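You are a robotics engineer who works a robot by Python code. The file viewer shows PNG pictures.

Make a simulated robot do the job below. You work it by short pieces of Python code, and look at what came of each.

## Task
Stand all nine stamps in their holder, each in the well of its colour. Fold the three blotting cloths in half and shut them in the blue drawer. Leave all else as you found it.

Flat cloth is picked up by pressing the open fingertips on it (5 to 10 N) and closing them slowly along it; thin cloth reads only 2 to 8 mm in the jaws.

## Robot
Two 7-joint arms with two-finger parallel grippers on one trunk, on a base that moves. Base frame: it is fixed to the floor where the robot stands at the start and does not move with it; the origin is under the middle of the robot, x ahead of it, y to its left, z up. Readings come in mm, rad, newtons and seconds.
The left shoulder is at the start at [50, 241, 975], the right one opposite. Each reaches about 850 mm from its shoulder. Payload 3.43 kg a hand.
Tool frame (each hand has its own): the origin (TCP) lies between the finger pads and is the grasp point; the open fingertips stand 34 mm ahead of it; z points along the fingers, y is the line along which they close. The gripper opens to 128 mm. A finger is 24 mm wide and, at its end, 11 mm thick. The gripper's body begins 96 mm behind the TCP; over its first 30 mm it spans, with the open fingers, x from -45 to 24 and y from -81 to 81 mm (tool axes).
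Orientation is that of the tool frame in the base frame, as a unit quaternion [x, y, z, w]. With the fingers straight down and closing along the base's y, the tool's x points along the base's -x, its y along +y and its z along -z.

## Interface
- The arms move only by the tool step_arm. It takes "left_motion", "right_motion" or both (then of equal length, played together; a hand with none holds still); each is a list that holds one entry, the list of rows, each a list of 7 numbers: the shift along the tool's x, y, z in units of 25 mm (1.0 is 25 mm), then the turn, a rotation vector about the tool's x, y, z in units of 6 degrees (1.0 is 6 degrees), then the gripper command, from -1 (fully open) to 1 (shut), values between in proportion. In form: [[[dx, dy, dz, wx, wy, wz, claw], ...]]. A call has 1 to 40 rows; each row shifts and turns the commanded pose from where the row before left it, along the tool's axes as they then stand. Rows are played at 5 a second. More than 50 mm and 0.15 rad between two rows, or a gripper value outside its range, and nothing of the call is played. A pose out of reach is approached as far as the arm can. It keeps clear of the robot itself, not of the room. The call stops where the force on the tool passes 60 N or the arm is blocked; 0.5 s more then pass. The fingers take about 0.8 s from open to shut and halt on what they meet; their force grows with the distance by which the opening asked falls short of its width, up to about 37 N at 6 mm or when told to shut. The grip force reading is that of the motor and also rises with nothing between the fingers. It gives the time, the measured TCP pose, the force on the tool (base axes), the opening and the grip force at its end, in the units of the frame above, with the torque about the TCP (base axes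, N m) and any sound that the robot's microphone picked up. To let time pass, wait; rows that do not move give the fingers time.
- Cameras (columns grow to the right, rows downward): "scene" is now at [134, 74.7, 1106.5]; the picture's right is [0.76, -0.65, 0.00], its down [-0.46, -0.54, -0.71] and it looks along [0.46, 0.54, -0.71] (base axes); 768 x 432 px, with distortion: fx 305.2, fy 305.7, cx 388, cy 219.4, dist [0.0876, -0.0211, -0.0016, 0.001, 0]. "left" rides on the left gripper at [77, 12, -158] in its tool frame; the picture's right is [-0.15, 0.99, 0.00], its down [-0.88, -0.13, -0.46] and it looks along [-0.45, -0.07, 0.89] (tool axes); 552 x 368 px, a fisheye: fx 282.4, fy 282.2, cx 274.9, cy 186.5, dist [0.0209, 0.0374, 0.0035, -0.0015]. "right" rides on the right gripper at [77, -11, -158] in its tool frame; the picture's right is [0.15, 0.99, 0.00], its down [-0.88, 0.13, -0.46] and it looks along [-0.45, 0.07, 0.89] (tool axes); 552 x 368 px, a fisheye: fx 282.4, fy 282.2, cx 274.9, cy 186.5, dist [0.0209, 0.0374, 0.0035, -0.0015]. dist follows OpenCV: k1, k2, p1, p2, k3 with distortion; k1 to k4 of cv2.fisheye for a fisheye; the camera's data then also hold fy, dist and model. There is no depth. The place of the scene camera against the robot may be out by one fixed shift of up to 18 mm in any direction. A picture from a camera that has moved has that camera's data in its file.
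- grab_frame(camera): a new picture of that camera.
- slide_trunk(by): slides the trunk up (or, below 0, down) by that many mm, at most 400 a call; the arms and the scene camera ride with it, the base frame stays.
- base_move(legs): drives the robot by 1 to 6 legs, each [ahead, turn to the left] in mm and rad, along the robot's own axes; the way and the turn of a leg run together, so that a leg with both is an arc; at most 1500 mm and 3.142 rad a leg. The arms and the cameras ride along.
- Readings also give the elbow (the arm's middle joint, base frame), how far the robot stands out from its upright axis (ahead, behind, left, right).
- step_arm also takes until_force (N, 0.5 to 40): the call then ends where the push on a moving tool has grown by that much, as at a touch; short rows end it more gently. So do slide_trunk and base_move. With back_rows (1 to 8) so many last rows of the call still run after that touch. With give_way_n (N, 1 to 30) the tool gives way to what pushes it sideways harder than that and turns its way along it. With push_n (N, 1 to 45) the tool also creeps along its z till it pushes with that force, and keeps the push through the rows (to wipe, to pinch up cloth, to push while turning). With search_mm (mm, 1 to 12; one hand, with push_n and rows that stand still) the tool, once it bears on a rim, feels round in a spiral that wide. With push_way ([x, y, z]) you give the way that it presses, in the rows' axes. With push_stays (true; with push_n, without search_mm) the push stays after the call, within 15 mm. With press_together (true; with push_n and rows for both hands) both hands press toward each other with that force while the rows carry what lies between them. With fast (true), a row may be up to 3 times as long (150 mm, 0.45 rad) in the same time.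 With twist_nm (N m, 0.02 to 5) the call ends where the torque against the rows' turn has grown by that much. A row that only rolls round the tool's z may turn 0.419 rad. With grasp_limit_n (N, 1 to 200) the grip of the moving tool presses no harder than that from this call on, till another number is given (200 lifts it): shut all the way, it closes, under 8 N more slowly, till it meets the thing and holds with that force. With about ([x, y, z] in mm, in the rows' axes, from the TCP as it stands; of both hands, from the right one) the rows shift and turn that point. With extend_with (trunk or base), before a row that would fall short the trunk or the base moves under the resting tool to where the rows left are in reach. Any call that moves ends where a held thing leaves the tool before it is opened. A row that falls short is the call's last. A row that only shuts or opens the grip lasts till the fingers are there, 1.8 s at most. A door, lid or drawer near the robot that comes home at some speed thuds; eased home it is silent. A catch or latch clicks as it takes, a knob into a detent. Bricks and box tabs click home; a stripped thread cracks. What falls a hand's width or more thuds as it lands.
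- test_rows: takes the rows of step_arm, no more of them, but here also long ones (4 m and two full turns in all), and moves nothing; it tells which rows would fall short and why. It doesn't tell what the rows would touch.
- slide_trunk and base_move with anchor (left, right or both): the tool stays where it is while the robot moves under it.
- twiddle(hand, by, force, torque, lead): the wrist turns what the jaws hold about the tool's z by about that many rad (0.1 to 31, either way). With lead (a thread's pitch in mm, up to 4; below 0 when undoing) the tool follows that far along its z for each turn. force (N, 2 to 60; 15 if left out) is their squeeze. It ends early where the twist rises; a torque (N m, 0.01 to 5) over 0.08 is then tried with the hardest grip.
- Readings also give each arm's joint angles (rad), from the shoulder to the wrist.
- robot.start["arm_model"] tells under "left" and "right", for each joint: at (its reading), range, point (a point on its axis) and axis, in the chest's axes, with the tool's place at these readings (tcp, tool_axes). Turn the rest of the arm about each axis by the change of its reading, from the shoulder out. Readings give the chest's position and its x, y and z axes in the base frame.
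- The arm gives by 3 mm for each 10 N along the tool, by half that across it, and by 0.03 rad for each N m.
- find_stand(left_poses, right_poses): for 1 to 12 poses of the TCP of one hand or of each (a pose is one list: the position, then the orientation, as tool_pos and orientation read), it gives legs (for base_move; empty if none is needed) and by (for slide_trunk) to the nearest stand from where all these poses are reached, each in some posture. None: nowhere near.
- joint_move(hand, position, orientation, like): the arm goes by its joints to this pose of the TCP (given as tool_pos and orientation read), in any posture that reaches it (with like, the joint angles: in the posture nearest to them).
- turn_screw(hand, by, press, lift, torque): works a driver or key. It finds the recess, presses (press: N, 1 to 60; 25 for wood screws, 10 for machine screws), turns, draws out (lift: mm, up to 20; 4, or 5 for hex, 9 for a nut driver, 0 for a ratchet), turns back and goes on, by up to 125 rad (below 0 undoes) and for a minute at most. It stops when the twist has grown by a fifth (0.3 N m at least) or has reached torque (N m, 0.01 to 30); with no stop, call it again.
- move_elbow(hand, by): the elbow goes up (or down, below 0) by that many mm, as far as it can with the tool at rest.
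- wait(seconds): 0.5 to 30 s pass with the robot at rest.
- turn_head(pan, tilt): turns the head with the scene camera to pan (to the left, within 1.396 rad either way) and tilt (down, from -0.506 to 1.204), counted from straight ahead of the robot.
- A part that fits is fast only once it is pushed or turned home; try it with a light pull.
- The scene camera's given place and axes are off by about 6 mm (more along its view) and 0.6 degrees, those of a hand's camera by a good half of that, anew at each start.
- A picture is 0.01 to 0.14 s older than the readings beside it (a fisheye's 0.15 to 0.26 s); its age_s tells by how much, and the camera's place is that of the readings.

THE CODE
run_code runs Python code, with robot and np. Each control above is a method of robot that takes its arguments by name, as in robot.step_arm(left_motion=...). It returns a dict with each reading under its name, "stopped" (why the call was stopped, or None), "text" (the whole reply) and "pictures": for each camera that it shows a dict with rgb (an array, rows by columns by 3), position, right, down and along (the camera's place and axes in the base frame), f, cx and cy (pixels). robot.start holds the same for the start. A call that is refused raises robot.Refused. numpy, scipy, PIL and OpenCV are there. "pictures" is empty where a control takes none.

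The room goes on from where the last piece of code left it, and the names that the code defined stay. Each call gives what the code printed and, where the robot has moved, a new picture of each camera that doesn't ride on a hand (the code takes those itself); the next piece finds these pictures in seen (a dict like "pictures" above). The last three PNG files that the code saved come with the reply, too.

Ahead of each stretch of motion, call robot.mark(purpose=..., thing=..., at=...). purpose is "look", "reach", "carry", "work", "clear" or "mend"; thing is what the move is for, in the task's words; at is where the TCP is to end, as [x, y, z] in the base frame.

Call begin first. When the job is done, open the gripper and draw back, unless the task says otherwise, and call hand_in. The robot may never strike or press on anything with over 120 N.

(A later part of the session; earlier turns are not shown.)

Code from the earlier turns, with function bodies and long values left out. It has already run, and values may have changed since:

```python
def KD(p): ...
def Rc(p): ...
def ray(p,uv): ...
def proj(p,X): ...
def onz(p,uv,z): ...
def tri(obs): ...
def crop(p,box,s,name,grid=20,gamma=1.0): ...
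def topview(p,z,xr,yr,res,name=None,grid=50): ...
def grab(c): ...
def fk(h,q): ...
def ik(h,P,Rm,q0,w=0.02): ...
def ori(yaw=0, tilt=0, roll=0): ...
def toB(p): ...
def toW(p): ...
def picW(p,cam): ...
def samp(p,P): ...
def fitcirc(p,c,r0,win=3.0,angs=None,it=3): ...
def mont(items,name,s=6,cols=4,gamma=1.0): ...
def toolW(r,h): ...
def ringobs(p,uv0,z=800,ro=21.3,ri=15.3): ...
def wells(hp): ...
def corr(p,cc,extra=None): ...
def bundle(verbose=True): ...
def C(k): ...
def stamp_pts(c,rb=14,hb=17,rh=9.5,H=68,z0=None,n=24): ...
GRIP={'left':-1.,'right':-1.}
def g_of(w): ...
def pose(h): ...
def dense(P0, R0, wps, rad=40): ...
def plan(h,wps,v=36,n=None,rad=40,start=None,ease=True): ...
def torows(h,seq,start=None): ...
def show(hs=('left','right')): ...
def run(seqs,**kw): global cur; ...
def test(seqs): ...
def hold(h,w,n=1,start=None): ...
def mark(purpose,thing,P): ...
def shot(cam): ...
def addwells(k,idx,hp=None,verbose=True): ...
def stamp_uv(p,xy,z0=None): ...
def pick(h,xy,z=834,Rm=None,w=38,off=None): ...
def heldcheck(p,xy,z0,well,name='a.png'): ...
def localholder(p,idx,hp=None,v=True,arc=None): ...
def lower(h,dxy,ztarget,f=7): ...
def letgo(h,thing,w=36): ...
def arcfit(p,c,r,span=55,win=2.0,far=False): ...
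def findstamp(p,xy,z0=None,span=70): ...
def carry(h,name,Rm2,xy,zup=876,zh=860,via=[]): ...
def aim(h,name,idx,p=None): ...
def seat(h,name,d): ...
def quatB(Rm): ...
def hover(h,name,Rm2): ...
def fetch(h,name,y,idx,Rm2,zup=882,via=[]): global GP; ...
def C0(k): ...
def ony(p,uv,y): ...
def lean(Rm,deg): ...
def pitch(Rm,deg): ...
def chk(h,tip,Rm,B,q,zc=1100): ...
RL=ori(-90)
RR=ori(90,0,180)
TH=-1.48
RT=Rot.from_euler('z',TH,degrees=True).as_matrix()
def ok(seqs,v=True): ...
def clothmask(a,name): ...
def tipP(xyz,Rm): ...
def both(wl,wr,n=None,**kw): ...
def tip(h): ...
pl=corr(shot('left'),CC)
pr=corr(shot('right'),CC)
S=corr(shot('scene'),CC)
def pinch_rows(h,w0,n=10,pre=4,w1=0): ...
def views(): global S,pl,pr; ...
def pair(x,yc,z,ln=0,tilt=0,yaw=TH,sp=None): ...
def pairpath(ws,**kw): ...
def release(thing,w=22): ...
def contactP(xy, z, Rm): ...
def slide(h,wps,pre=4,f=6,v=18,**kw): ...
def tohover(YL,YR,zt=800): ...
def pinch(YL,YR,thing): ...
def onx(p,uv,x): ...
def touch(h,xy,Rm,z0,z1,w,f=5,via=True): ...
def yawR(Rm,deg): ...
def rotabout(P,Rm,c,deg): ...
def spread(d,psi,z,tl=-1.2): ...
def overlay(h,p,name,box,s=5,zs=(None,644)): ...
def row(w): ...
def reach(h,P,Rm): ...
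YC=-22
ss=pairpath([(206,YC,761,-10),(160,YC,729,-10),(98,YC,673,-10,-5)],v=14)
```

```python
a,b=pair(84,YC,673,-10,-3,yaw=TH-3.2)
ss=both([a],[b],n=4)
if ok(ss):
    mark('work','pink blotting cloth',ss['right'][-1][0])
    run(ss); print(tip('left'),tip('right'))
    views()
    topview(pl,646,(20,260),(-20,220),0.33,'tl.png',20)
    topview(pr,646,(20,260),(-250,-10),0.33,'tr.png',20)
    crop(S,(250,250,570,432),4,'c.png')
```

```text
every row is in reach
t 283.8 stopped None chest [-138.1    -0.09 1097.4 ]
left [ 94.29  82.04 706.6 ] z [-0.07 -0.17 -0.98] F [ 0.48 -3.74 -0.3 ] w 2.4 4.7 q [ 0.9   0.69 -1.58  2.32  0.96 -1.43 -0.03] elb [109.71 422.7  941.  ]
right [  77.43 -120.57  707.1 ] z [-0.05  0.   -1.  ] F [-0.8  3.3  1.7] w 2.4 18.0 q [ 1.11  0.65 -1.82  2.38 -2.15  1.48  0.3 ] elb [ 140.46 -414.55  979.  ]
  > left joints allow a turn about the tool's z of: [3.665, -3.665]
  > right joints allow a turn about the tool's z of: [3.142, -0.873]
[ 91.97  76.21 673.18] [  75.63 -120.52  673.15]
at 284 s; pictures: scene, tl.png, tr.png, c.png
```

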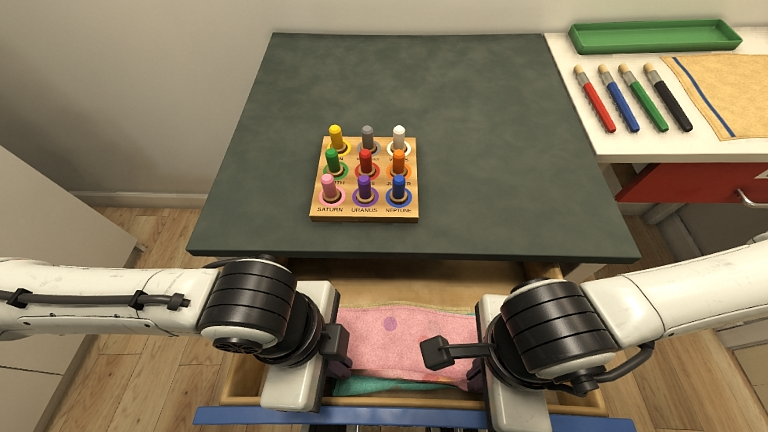

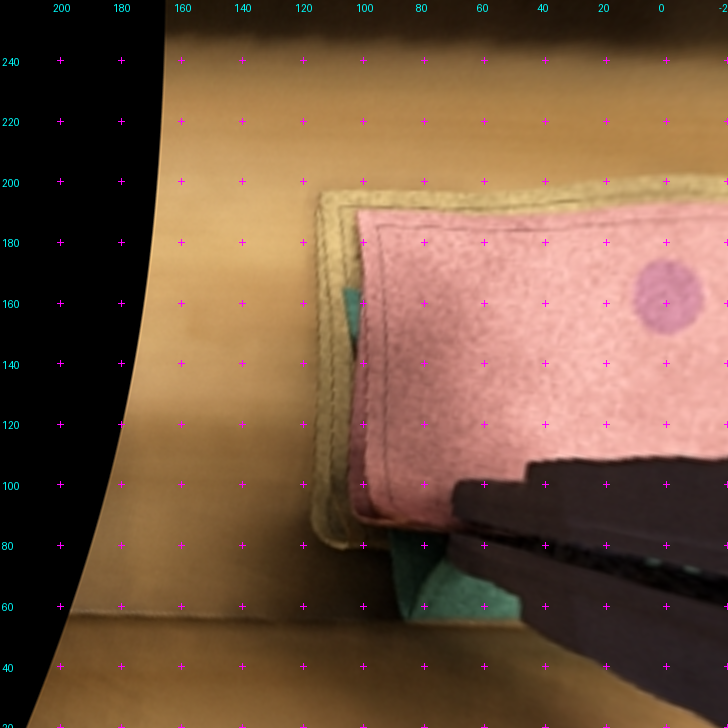

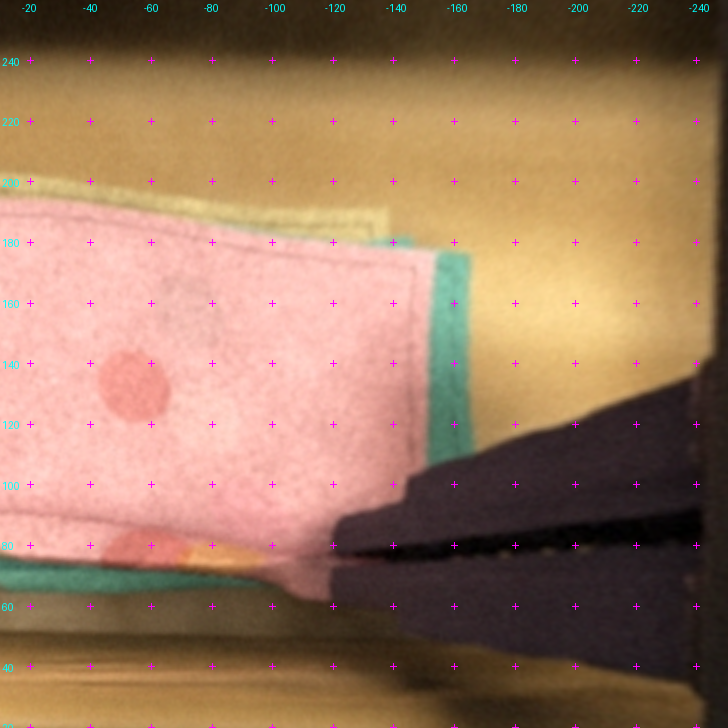

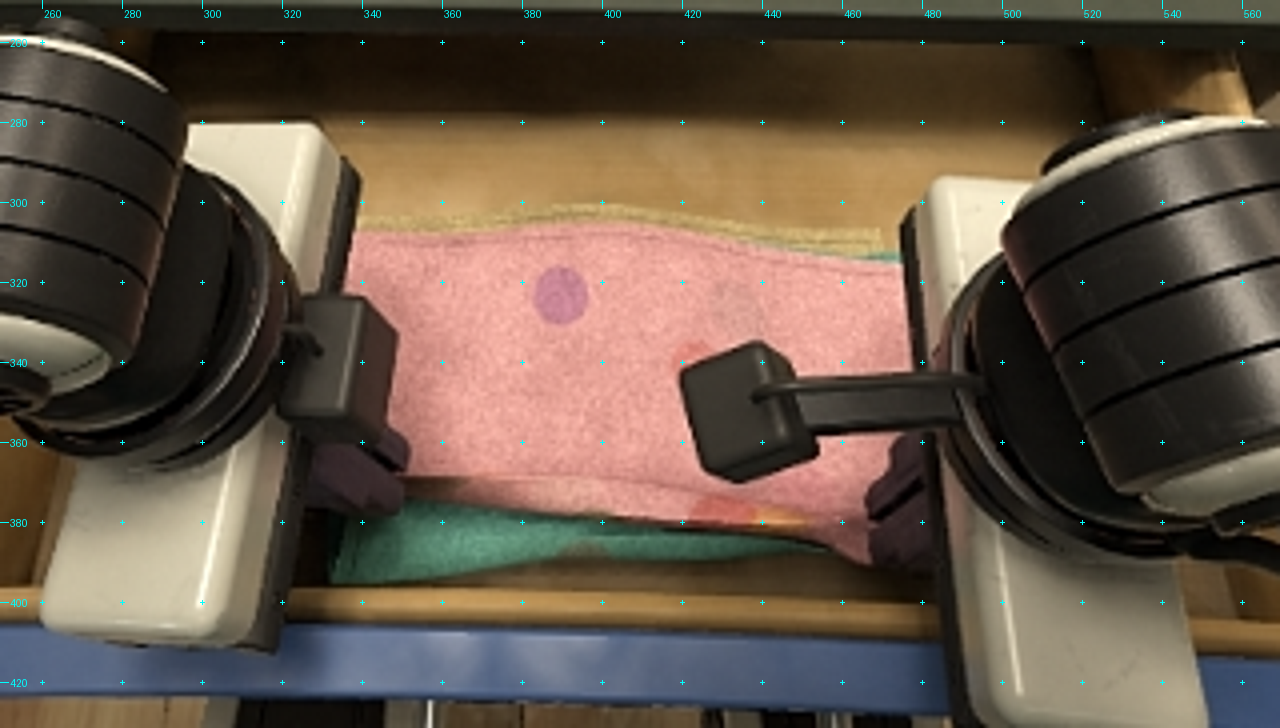

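```python
(Pl,Rl_),(Pr,Rr_)=pose('left'),pose('right')
mark('clear','pink blotting cloth',Pl+[35,30,140])
run({'left':[(Pl,Rl_,g_of(22))]*2,'right':[(Pr+[2,0,0],Rr_,g_of(16))]*2})
wl=[(Pl+[-6,0,14],Rl_,22),(Pl+[-2,0,60],Rl_,26),(tipP([135,130,830],RL),RL,26)]
wr=[(Pr+[2,0,14],Rr_,17),(Pr+[14,0,60],Rr_,26),(tipP([135,-205,830],RR),RR,40)]
ss=both(wl,wr,v=24,rad=10)
if ok(ss):
    run(ss); print(tip('left'),tip('right'))
    views()
    topview(pl,648,(20,260),(-20,220),0.33,'tl.png',20)
    topview(pr,648,(20,260),(-250,-10),0.33,'tr.png',20)
    topview(S,648,(30,240),(-220,140),0.3,'c.png',20)
```

```text
t 284.6 stopped None chest [-138.13   -0.19 1097.4 ]
left [ 94.36  81.92 706.5 ] z [-0.07 -0.16 -0.98] F [ 0.14 -0.66 -0.1 ] w 21.7 0.0 q [ 0.9   0.68 -1.58  2.32  0.96 -1.44 -0.02] elb [111.15 420.26 940.  ]
right [  78.71 -121.21  707.1 ] z [-0.05 -0.   -1.  ] F [0.52 1.21 1.8 ] w 16.4 0.0 q [ 1.11  0.66 -1.82  2.37 -2.15  1.48  0.29] elb [ 140.21 -415.52  980.  ]
  > left joints allow a turn about the tool's z of: [3.665, -3.665]
  > right joints allow a turn about the tool's z of: [3.142, -0.873]
every row is in reach
t 287.4 stopped None chest [-138.1    -0.09 1096.5 ]
left [135.62 130.14 863.8 ] z [-0.01 -0.   -1.  ] F [ 0.72 -1.22 -2.5 ] w 25.5 0.2 q [ 1.36  0.7  -1.35  2.43  1.53 -1.74  0.14] elb [ 156.06  426.22 1048.  ]
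right [ 136.36 -204.77  864.3 ] z [-0.01 -0.   -1.  ] F [-1.23  1.25 -0.8 ] w 40.6 0.0 q [ 1.47  1.04 -1.45  2.51 -1.57  1.63 -0.11] elb [  83.3  -499.98 1082.  ]
  > left joints allow a turn about the tool's z of: [3.142, -2.793]
  > right joints allow a turn about the tool's z of: [2.967, -2.793]
[135.46 130.01 829.8 ] [ 136.15 -204.84  830.3 ]
at 287 s; pictures: scene, tl.png, tr.png, c.png
```

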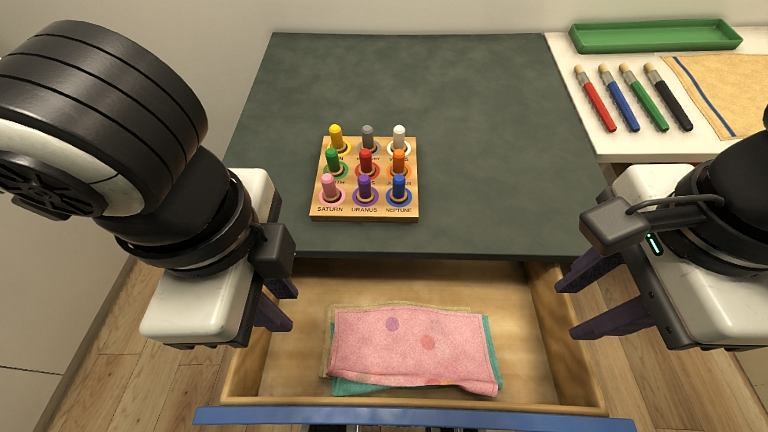

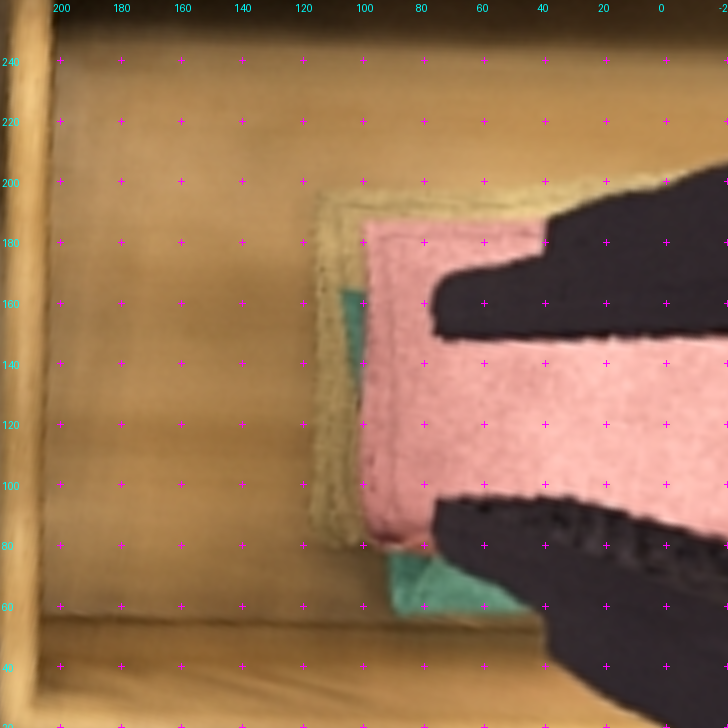

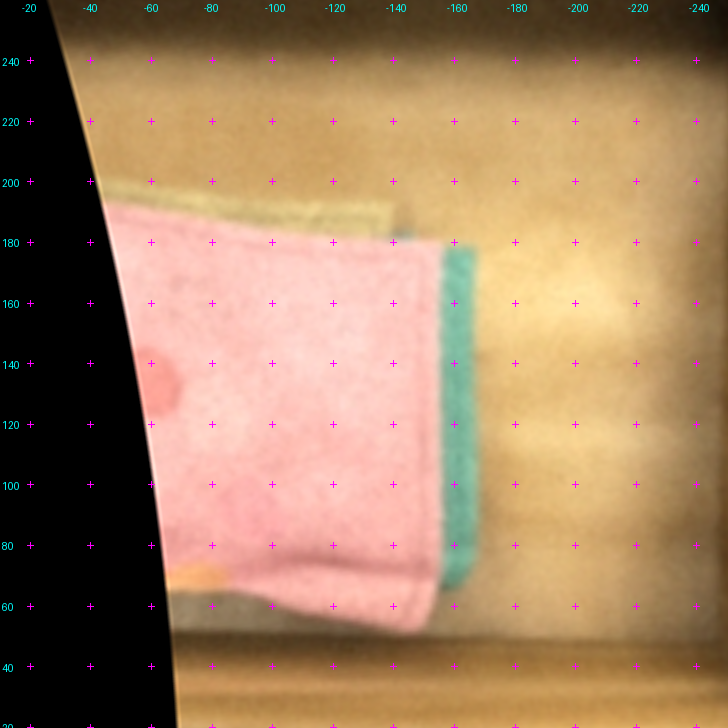

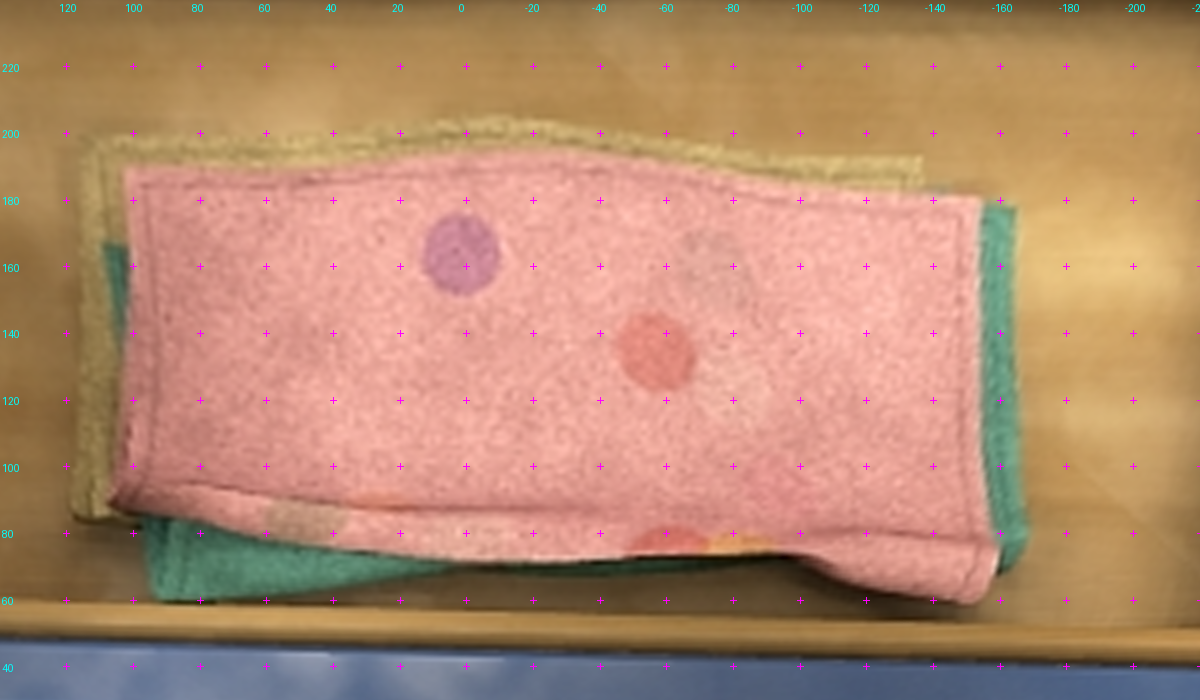

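```python
mark('reach','blue drawer',pose('left')[0]+[-110,0,0])
cur=robot.base_move(legs=[[-110,0]]); show(); print(tip('left'),tip('right'))
views()
topview(S,671,(-80,120),(-180,150),0.3,'c.png',20)
topview(pl,671,(-80,120),(-180,150),0.3,'tl.png',20)
print(S['position'],pl['position'])
```

```text
t 288.8 stopped None chest [-245.38    0.02 1096.5 ]
left [ 28.15 130.3  863.7 ] z [-0. -0. -1.] F [ 0.3  -1.63 -0.9 ] w 25.5 0.1 q [ 1.36  0.7  -1.35  2.43  1.53 -1.74  0.14] elb [  49.83  426.79 1048.  ]
right [  29.05 -204.76  864.2 ] z [-0.01 -0.   -1.  ] F [-2.53 -0.59 -0.6 ] w 40.6 0.0 q [ 1.47  1.04 -1.45  2.51 -1.57  1.63 -0.11] elb [ -22.93 -499.42 1082.  ]
[ 28.05 130.22 829.7 ] [  28.85 -204.83  830.2 ]
[ -78.43    7.22 1194.6 ] [  39.93  205.06 1022.47]
at 289 s; pictures: scene, c.png, tl.png
```

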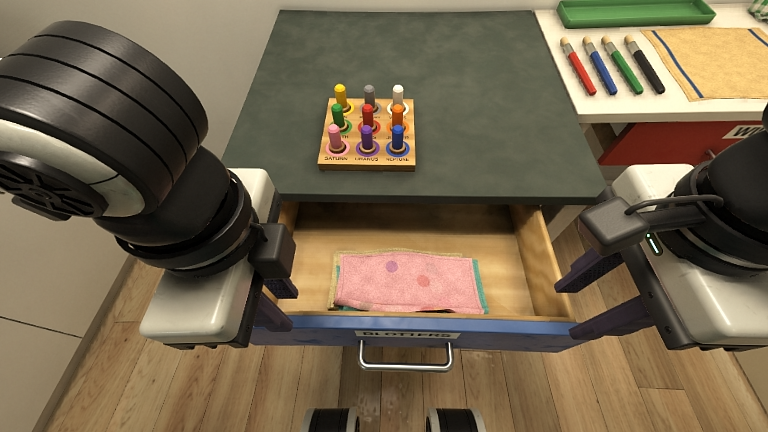

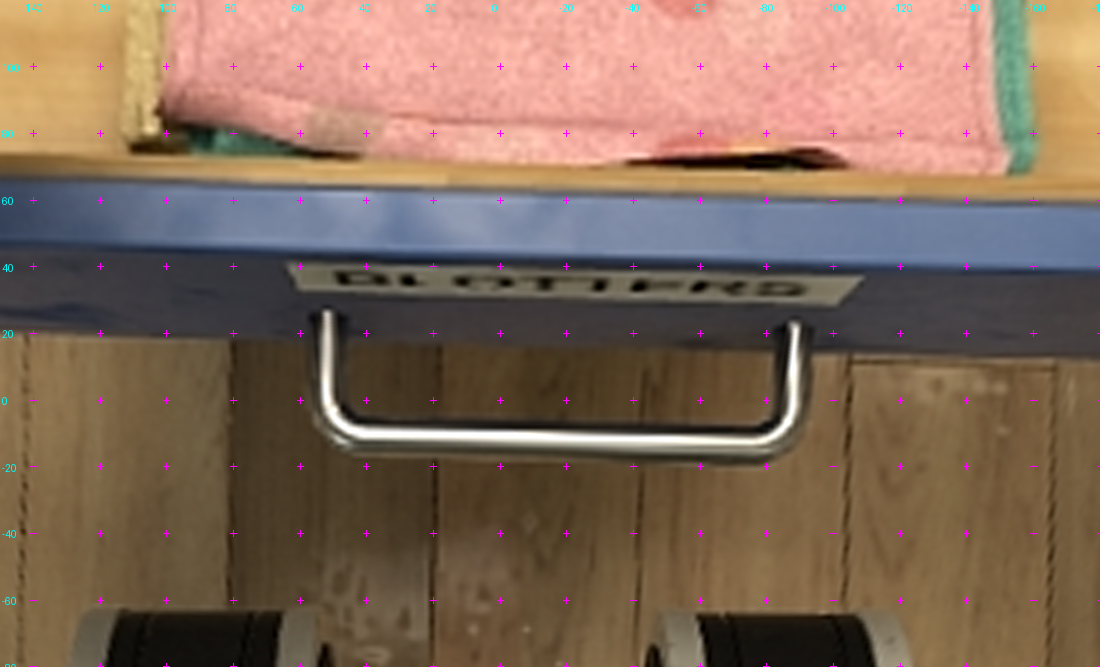

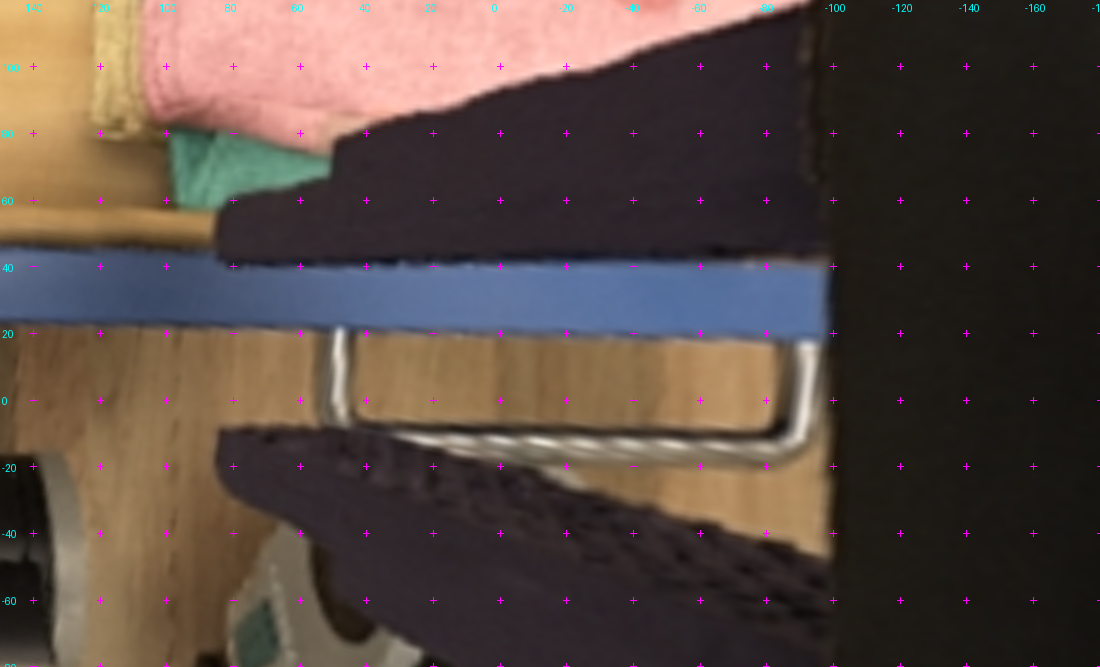

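```python
u=np.array([np.cos(np.radians(TH)),np.sin(np.radians(TH)),0]); B0=np.array([-12.5,-20,671.])
def barpose(s,tilt,back=0):
    Rm=RT@pitch(RL,tilt); return (B0+u*s-(20+back)*Rm[:,2],Rm,26)
wl=[barpose(-2,5,135),barpose(-1,5,60),barpose(-1,5,0)]
s1=plan('left',wl,v=32,rad=35)
st=(s1[-1][0],s1[-1][1])
w2=[barpose(60,12),barpose(150,25),barpose(212,25)]
s2=plan('left',w2,v=22,rad=20,start=st); print(len(s1),len(s2))
if ok({'left':s1+s2}):
    mark('reach','blue drawer',s1[-1][0])
    run({'left':s1}); print(tip('left'))
    if cur['stopped'] is None and np.linalg.norm(cur['left_contact_force'])<7:
        mark('work','blue drawer',barpose(226,25)[0])
        run({'left':plan('left',w2,v=22,rad=20)}); P,Rm=pose('left'); print((P+20*Rm[:,2]-B0)@u)
    views(); crop(pl,(100,20,460,300),3,'a.png',grid=40,gamma=0.7)
```

```text
12 12
every row is in reach
t 291.7 stopped None chest [-245.6    -0.03 1097.5 ]
left [-15.6  -20.04 690.8 ] z [ 0.08 -0.   -1.  ] F [-0.82  0.42  0.9 ] w 25.5 0.1 q [ 1.15  0.1  -1.88  2.05  0.96 -1.51  0.46] elb [ 85.62 253.34 965.  ]
  > left joints allow a turn about the tool's z of: [3.665, -0.873]
[-12.84 -20.08 656.91]
t 294.3 stopped None chest [-245.89    0.05 1097.2 ]
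left [183.27 -25.4  686.9 ] z [ 0.4  -0.01 -0.92] F [-12.78   2.89  -2.5 ] w 24.8 0.2 q [ 1.28  0.13 -1.9   1.69  0.8  -1.32  0.19] elb [  99.99  260.99 1002.  ]
  > left joints allow a turn about the tool's z of: [3.316, -3.665]
203.8160456811181
at 294 s; pictures: scene, a.png
```

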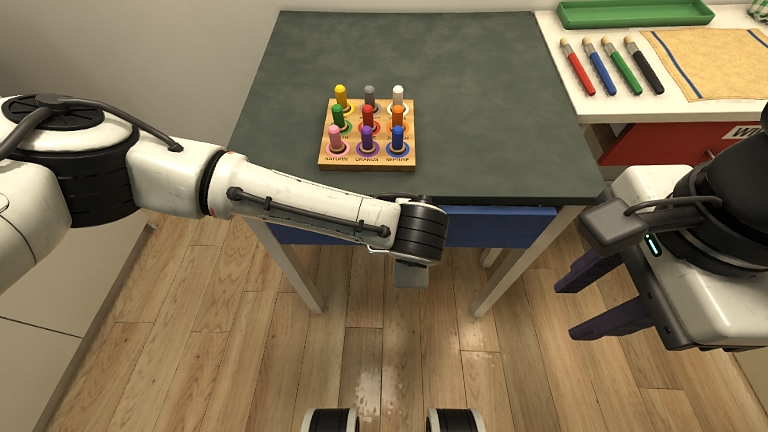

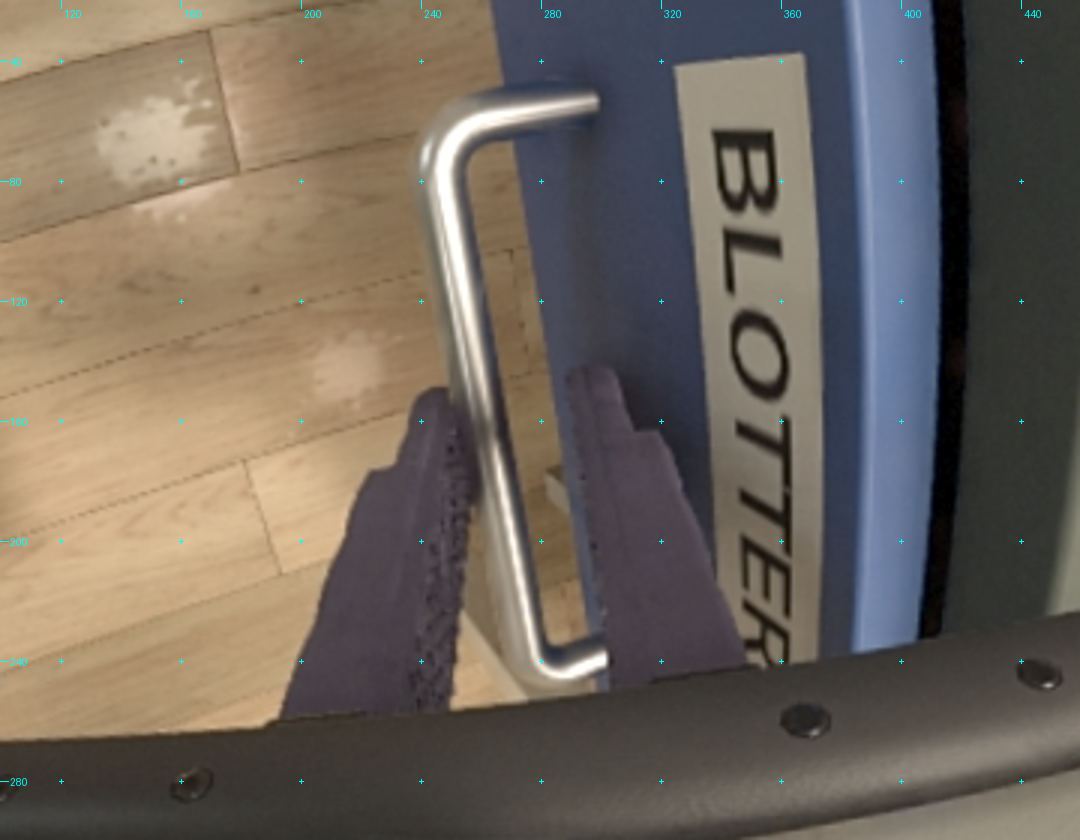

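```python
P,Rm=pose('left')
s=[(P+u*d,Rm,GRIP['left']) for d in list(np.arange(4,17,4))+list(np.arange(18,35,2))]
run({'left':s},until_force=9); P,Rm=pose('left'); print((P+20*Rm[:,2]-B0)@u); print(cur['text'][-500:])
views(); crop(pl,(100,20,460,300),3,'a.png',grid=40,gamma=0.7); crop(S,(220,160,620,300),3,'c.png')
```

```text
t 297.0 stopped stopped in row 11 (left hand): the force on the tool changed by as much as was asked; the commanded pose now lies on the row's line, as far along as the tool got chest [-245.6    -0.03 1097.3 ]
left [205.5  -26.08 686.  ] z [ 0.4  -0.01 -0.92] F [-2.76  0.51  2.7 ] w 25.2 0.1 q [ 1.28  0.12 -1.88  1.62  0.82 -1.28  0.13] elb [  99.49  259.06 1002.  ]
  > left joints allow a turn about the tool's z of: [3.491, -3.84]
  > heard: thud
  > stopped in row 11 (left hand): the force on the tool changed by as much as was asked; the commanded pose now lies on the row's line, as far along as the tool got
225.98671712308575
 about the tool's z of: [3.491, -3.84]
trunk travel left (down, up): [-269.0, 133.0]
robot x, y, heading: [-31.3, 334.0, 0.254]
stands out: [490.0, 280.0, 320.0, 560.0]
chest position: [-28.4, 336.9, 1097.3]
chest axes: [[0.9686, 0.2487, 0.0003], [-0.2487, 0.9686, -0.0001], [-0.0003, 0.0, 1.0]]
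head pan, tilt: [0.002, 0.998]
heard: thud
stopped in row 11 (left hand): the force on the tool changed by as much as was asked; the commanded pose now lies on the row's line, as far along as the tool got
at 297 s; pictures: scene, a.png, c.png
```

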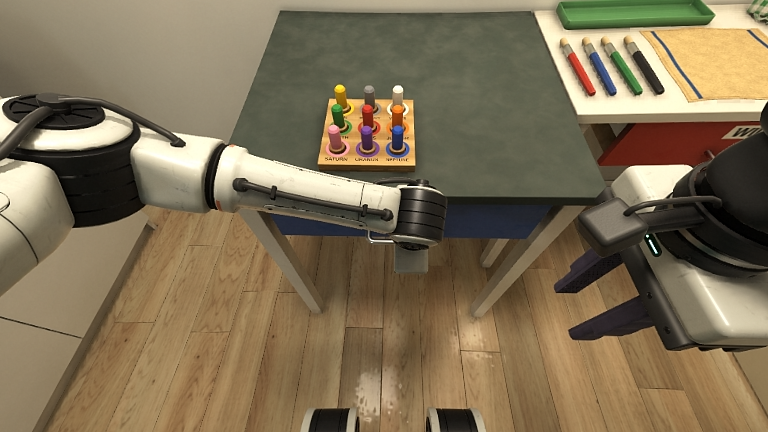

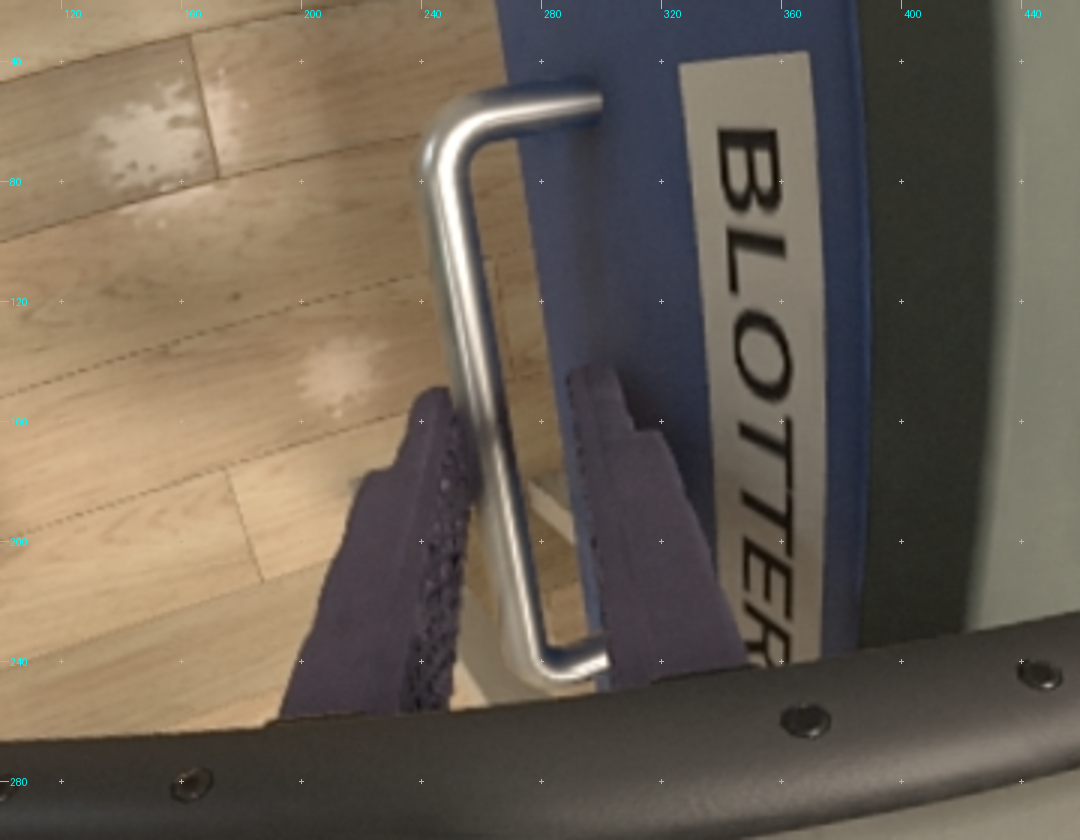

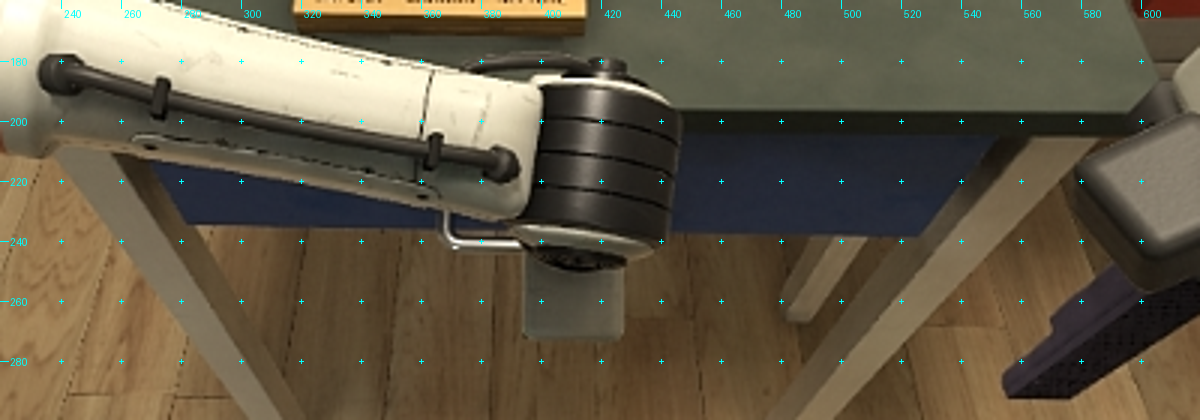

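```python
P,Rm=pose('left'); Pr,Rr_=pose('right')
goal=tipP([45,135,830],RL)
wl=[(P-u*5-8*Rm[:,2],Rm,26),(P-u*5-62*Rm[:,2],Rm,26),(goal,RL,110)]
sl=plan('left',wl,v=28,rad=10)
sr=[(Pr,Rr_,g_of(w)) for w in np.linspace(40,110,len(sl)+1)[1:]]
ss={'left':sl,'right':sr}
if ok(ss):
    mark('clear','blue drawer',goal)
    run(ss); print(tip('left'),tip('right'))
    views()
    topview(S,671,(150,300),(-180,150),0.3,'c.png',20)
    crop(S,(300,70,440,180),8,'a.png')
    crop(S,(200,170,620,330),3,'b.png',gamma=0.7)
```

```text
every row is in reach
t 300.0 stopped None chest [-245.67    0.09 1093.6 ]
left [ 45.03 136.06 864.  ] z [ 0.01 -0.   -1.  ] F [ 1.32 -1.27 -0.1 ] w 109.5 0.1 q [ 1.57  0.75 -1.55  2.39  1.58 -1.58  0.07] elb [  45.3   437.25 1095.  ]
right [  28.52 -204.83  864.  ] z [-0.01  0.   -1.  ] F [-1.77 -0.47  0.3 ] w 109.5 0.0 q [ 1.48  1.05 -1.44  2.5  -1.55  1.64 -0.12] elb [ -25.11 -499.88 1080.  ]
  > left joints allow a turn about the tool's z of: [2.967, -2.793]
  > right joints allow a turn about the tool's z of: [2.967, -2.793]
[ 45.21 135.94 830.  ] [  28.29 -204.75  830.  ]
at 300 s; pictures: scene, c.png, a.png, b.png
```

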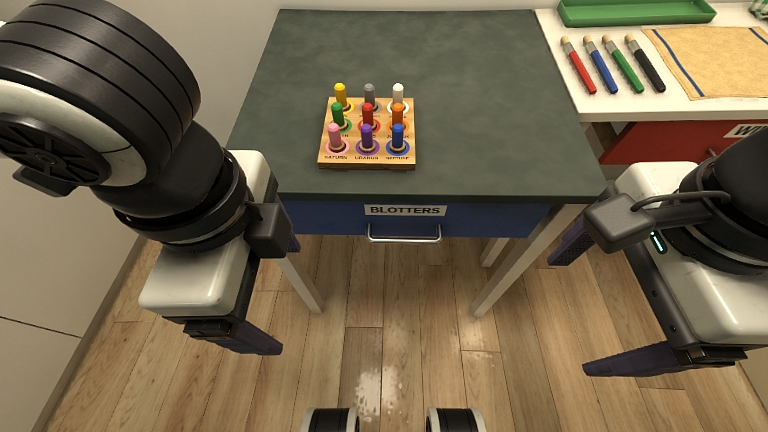

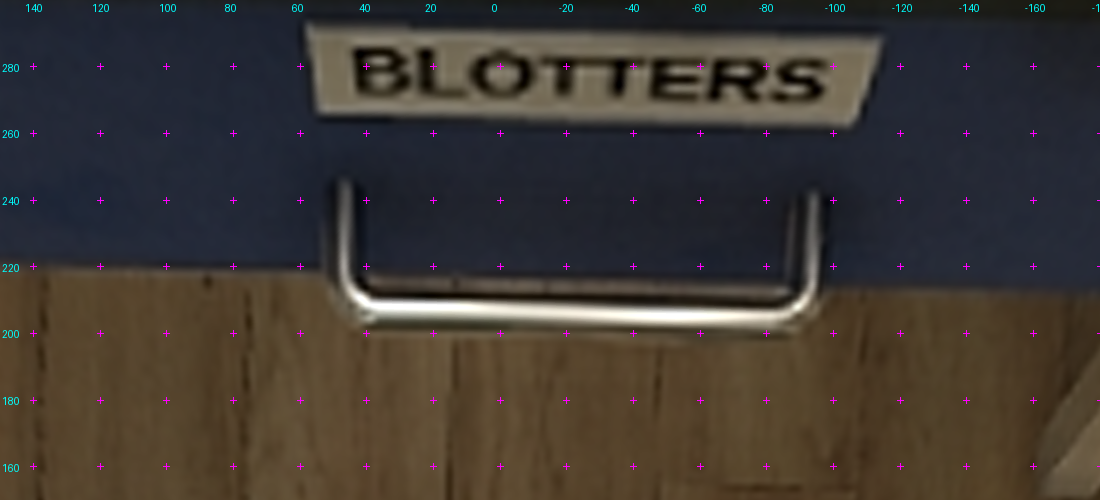

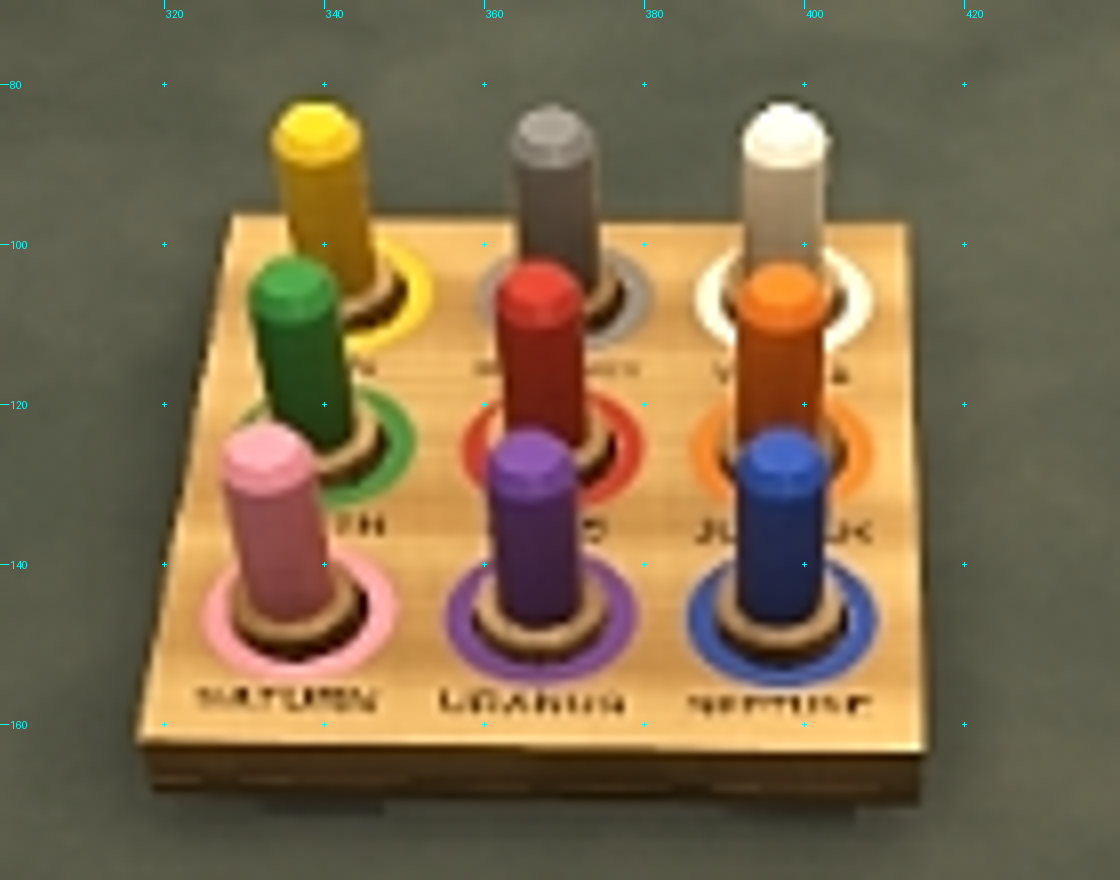

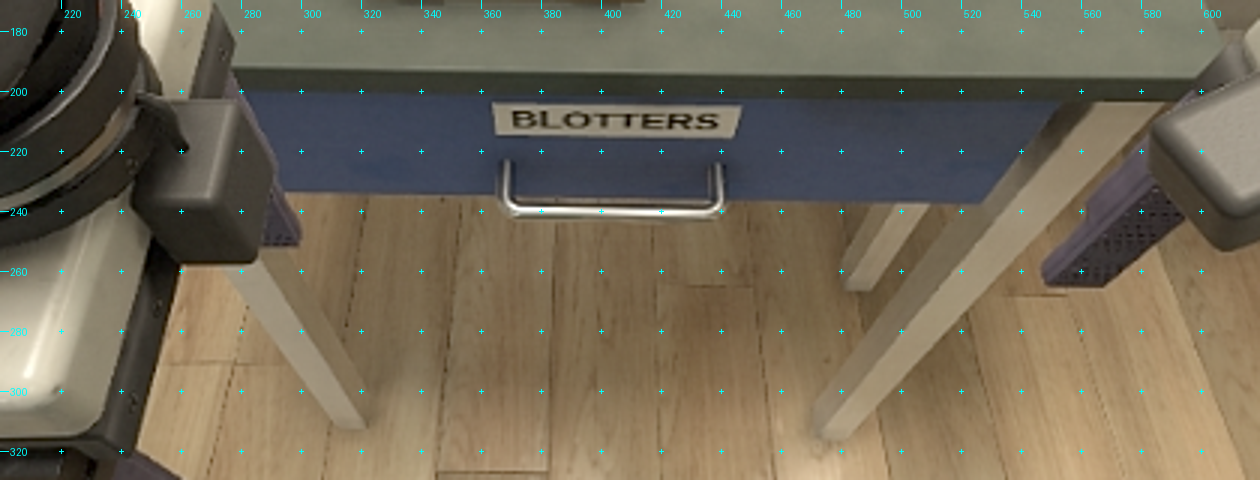

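Request:
hand_in()

```text
Handed in.
```

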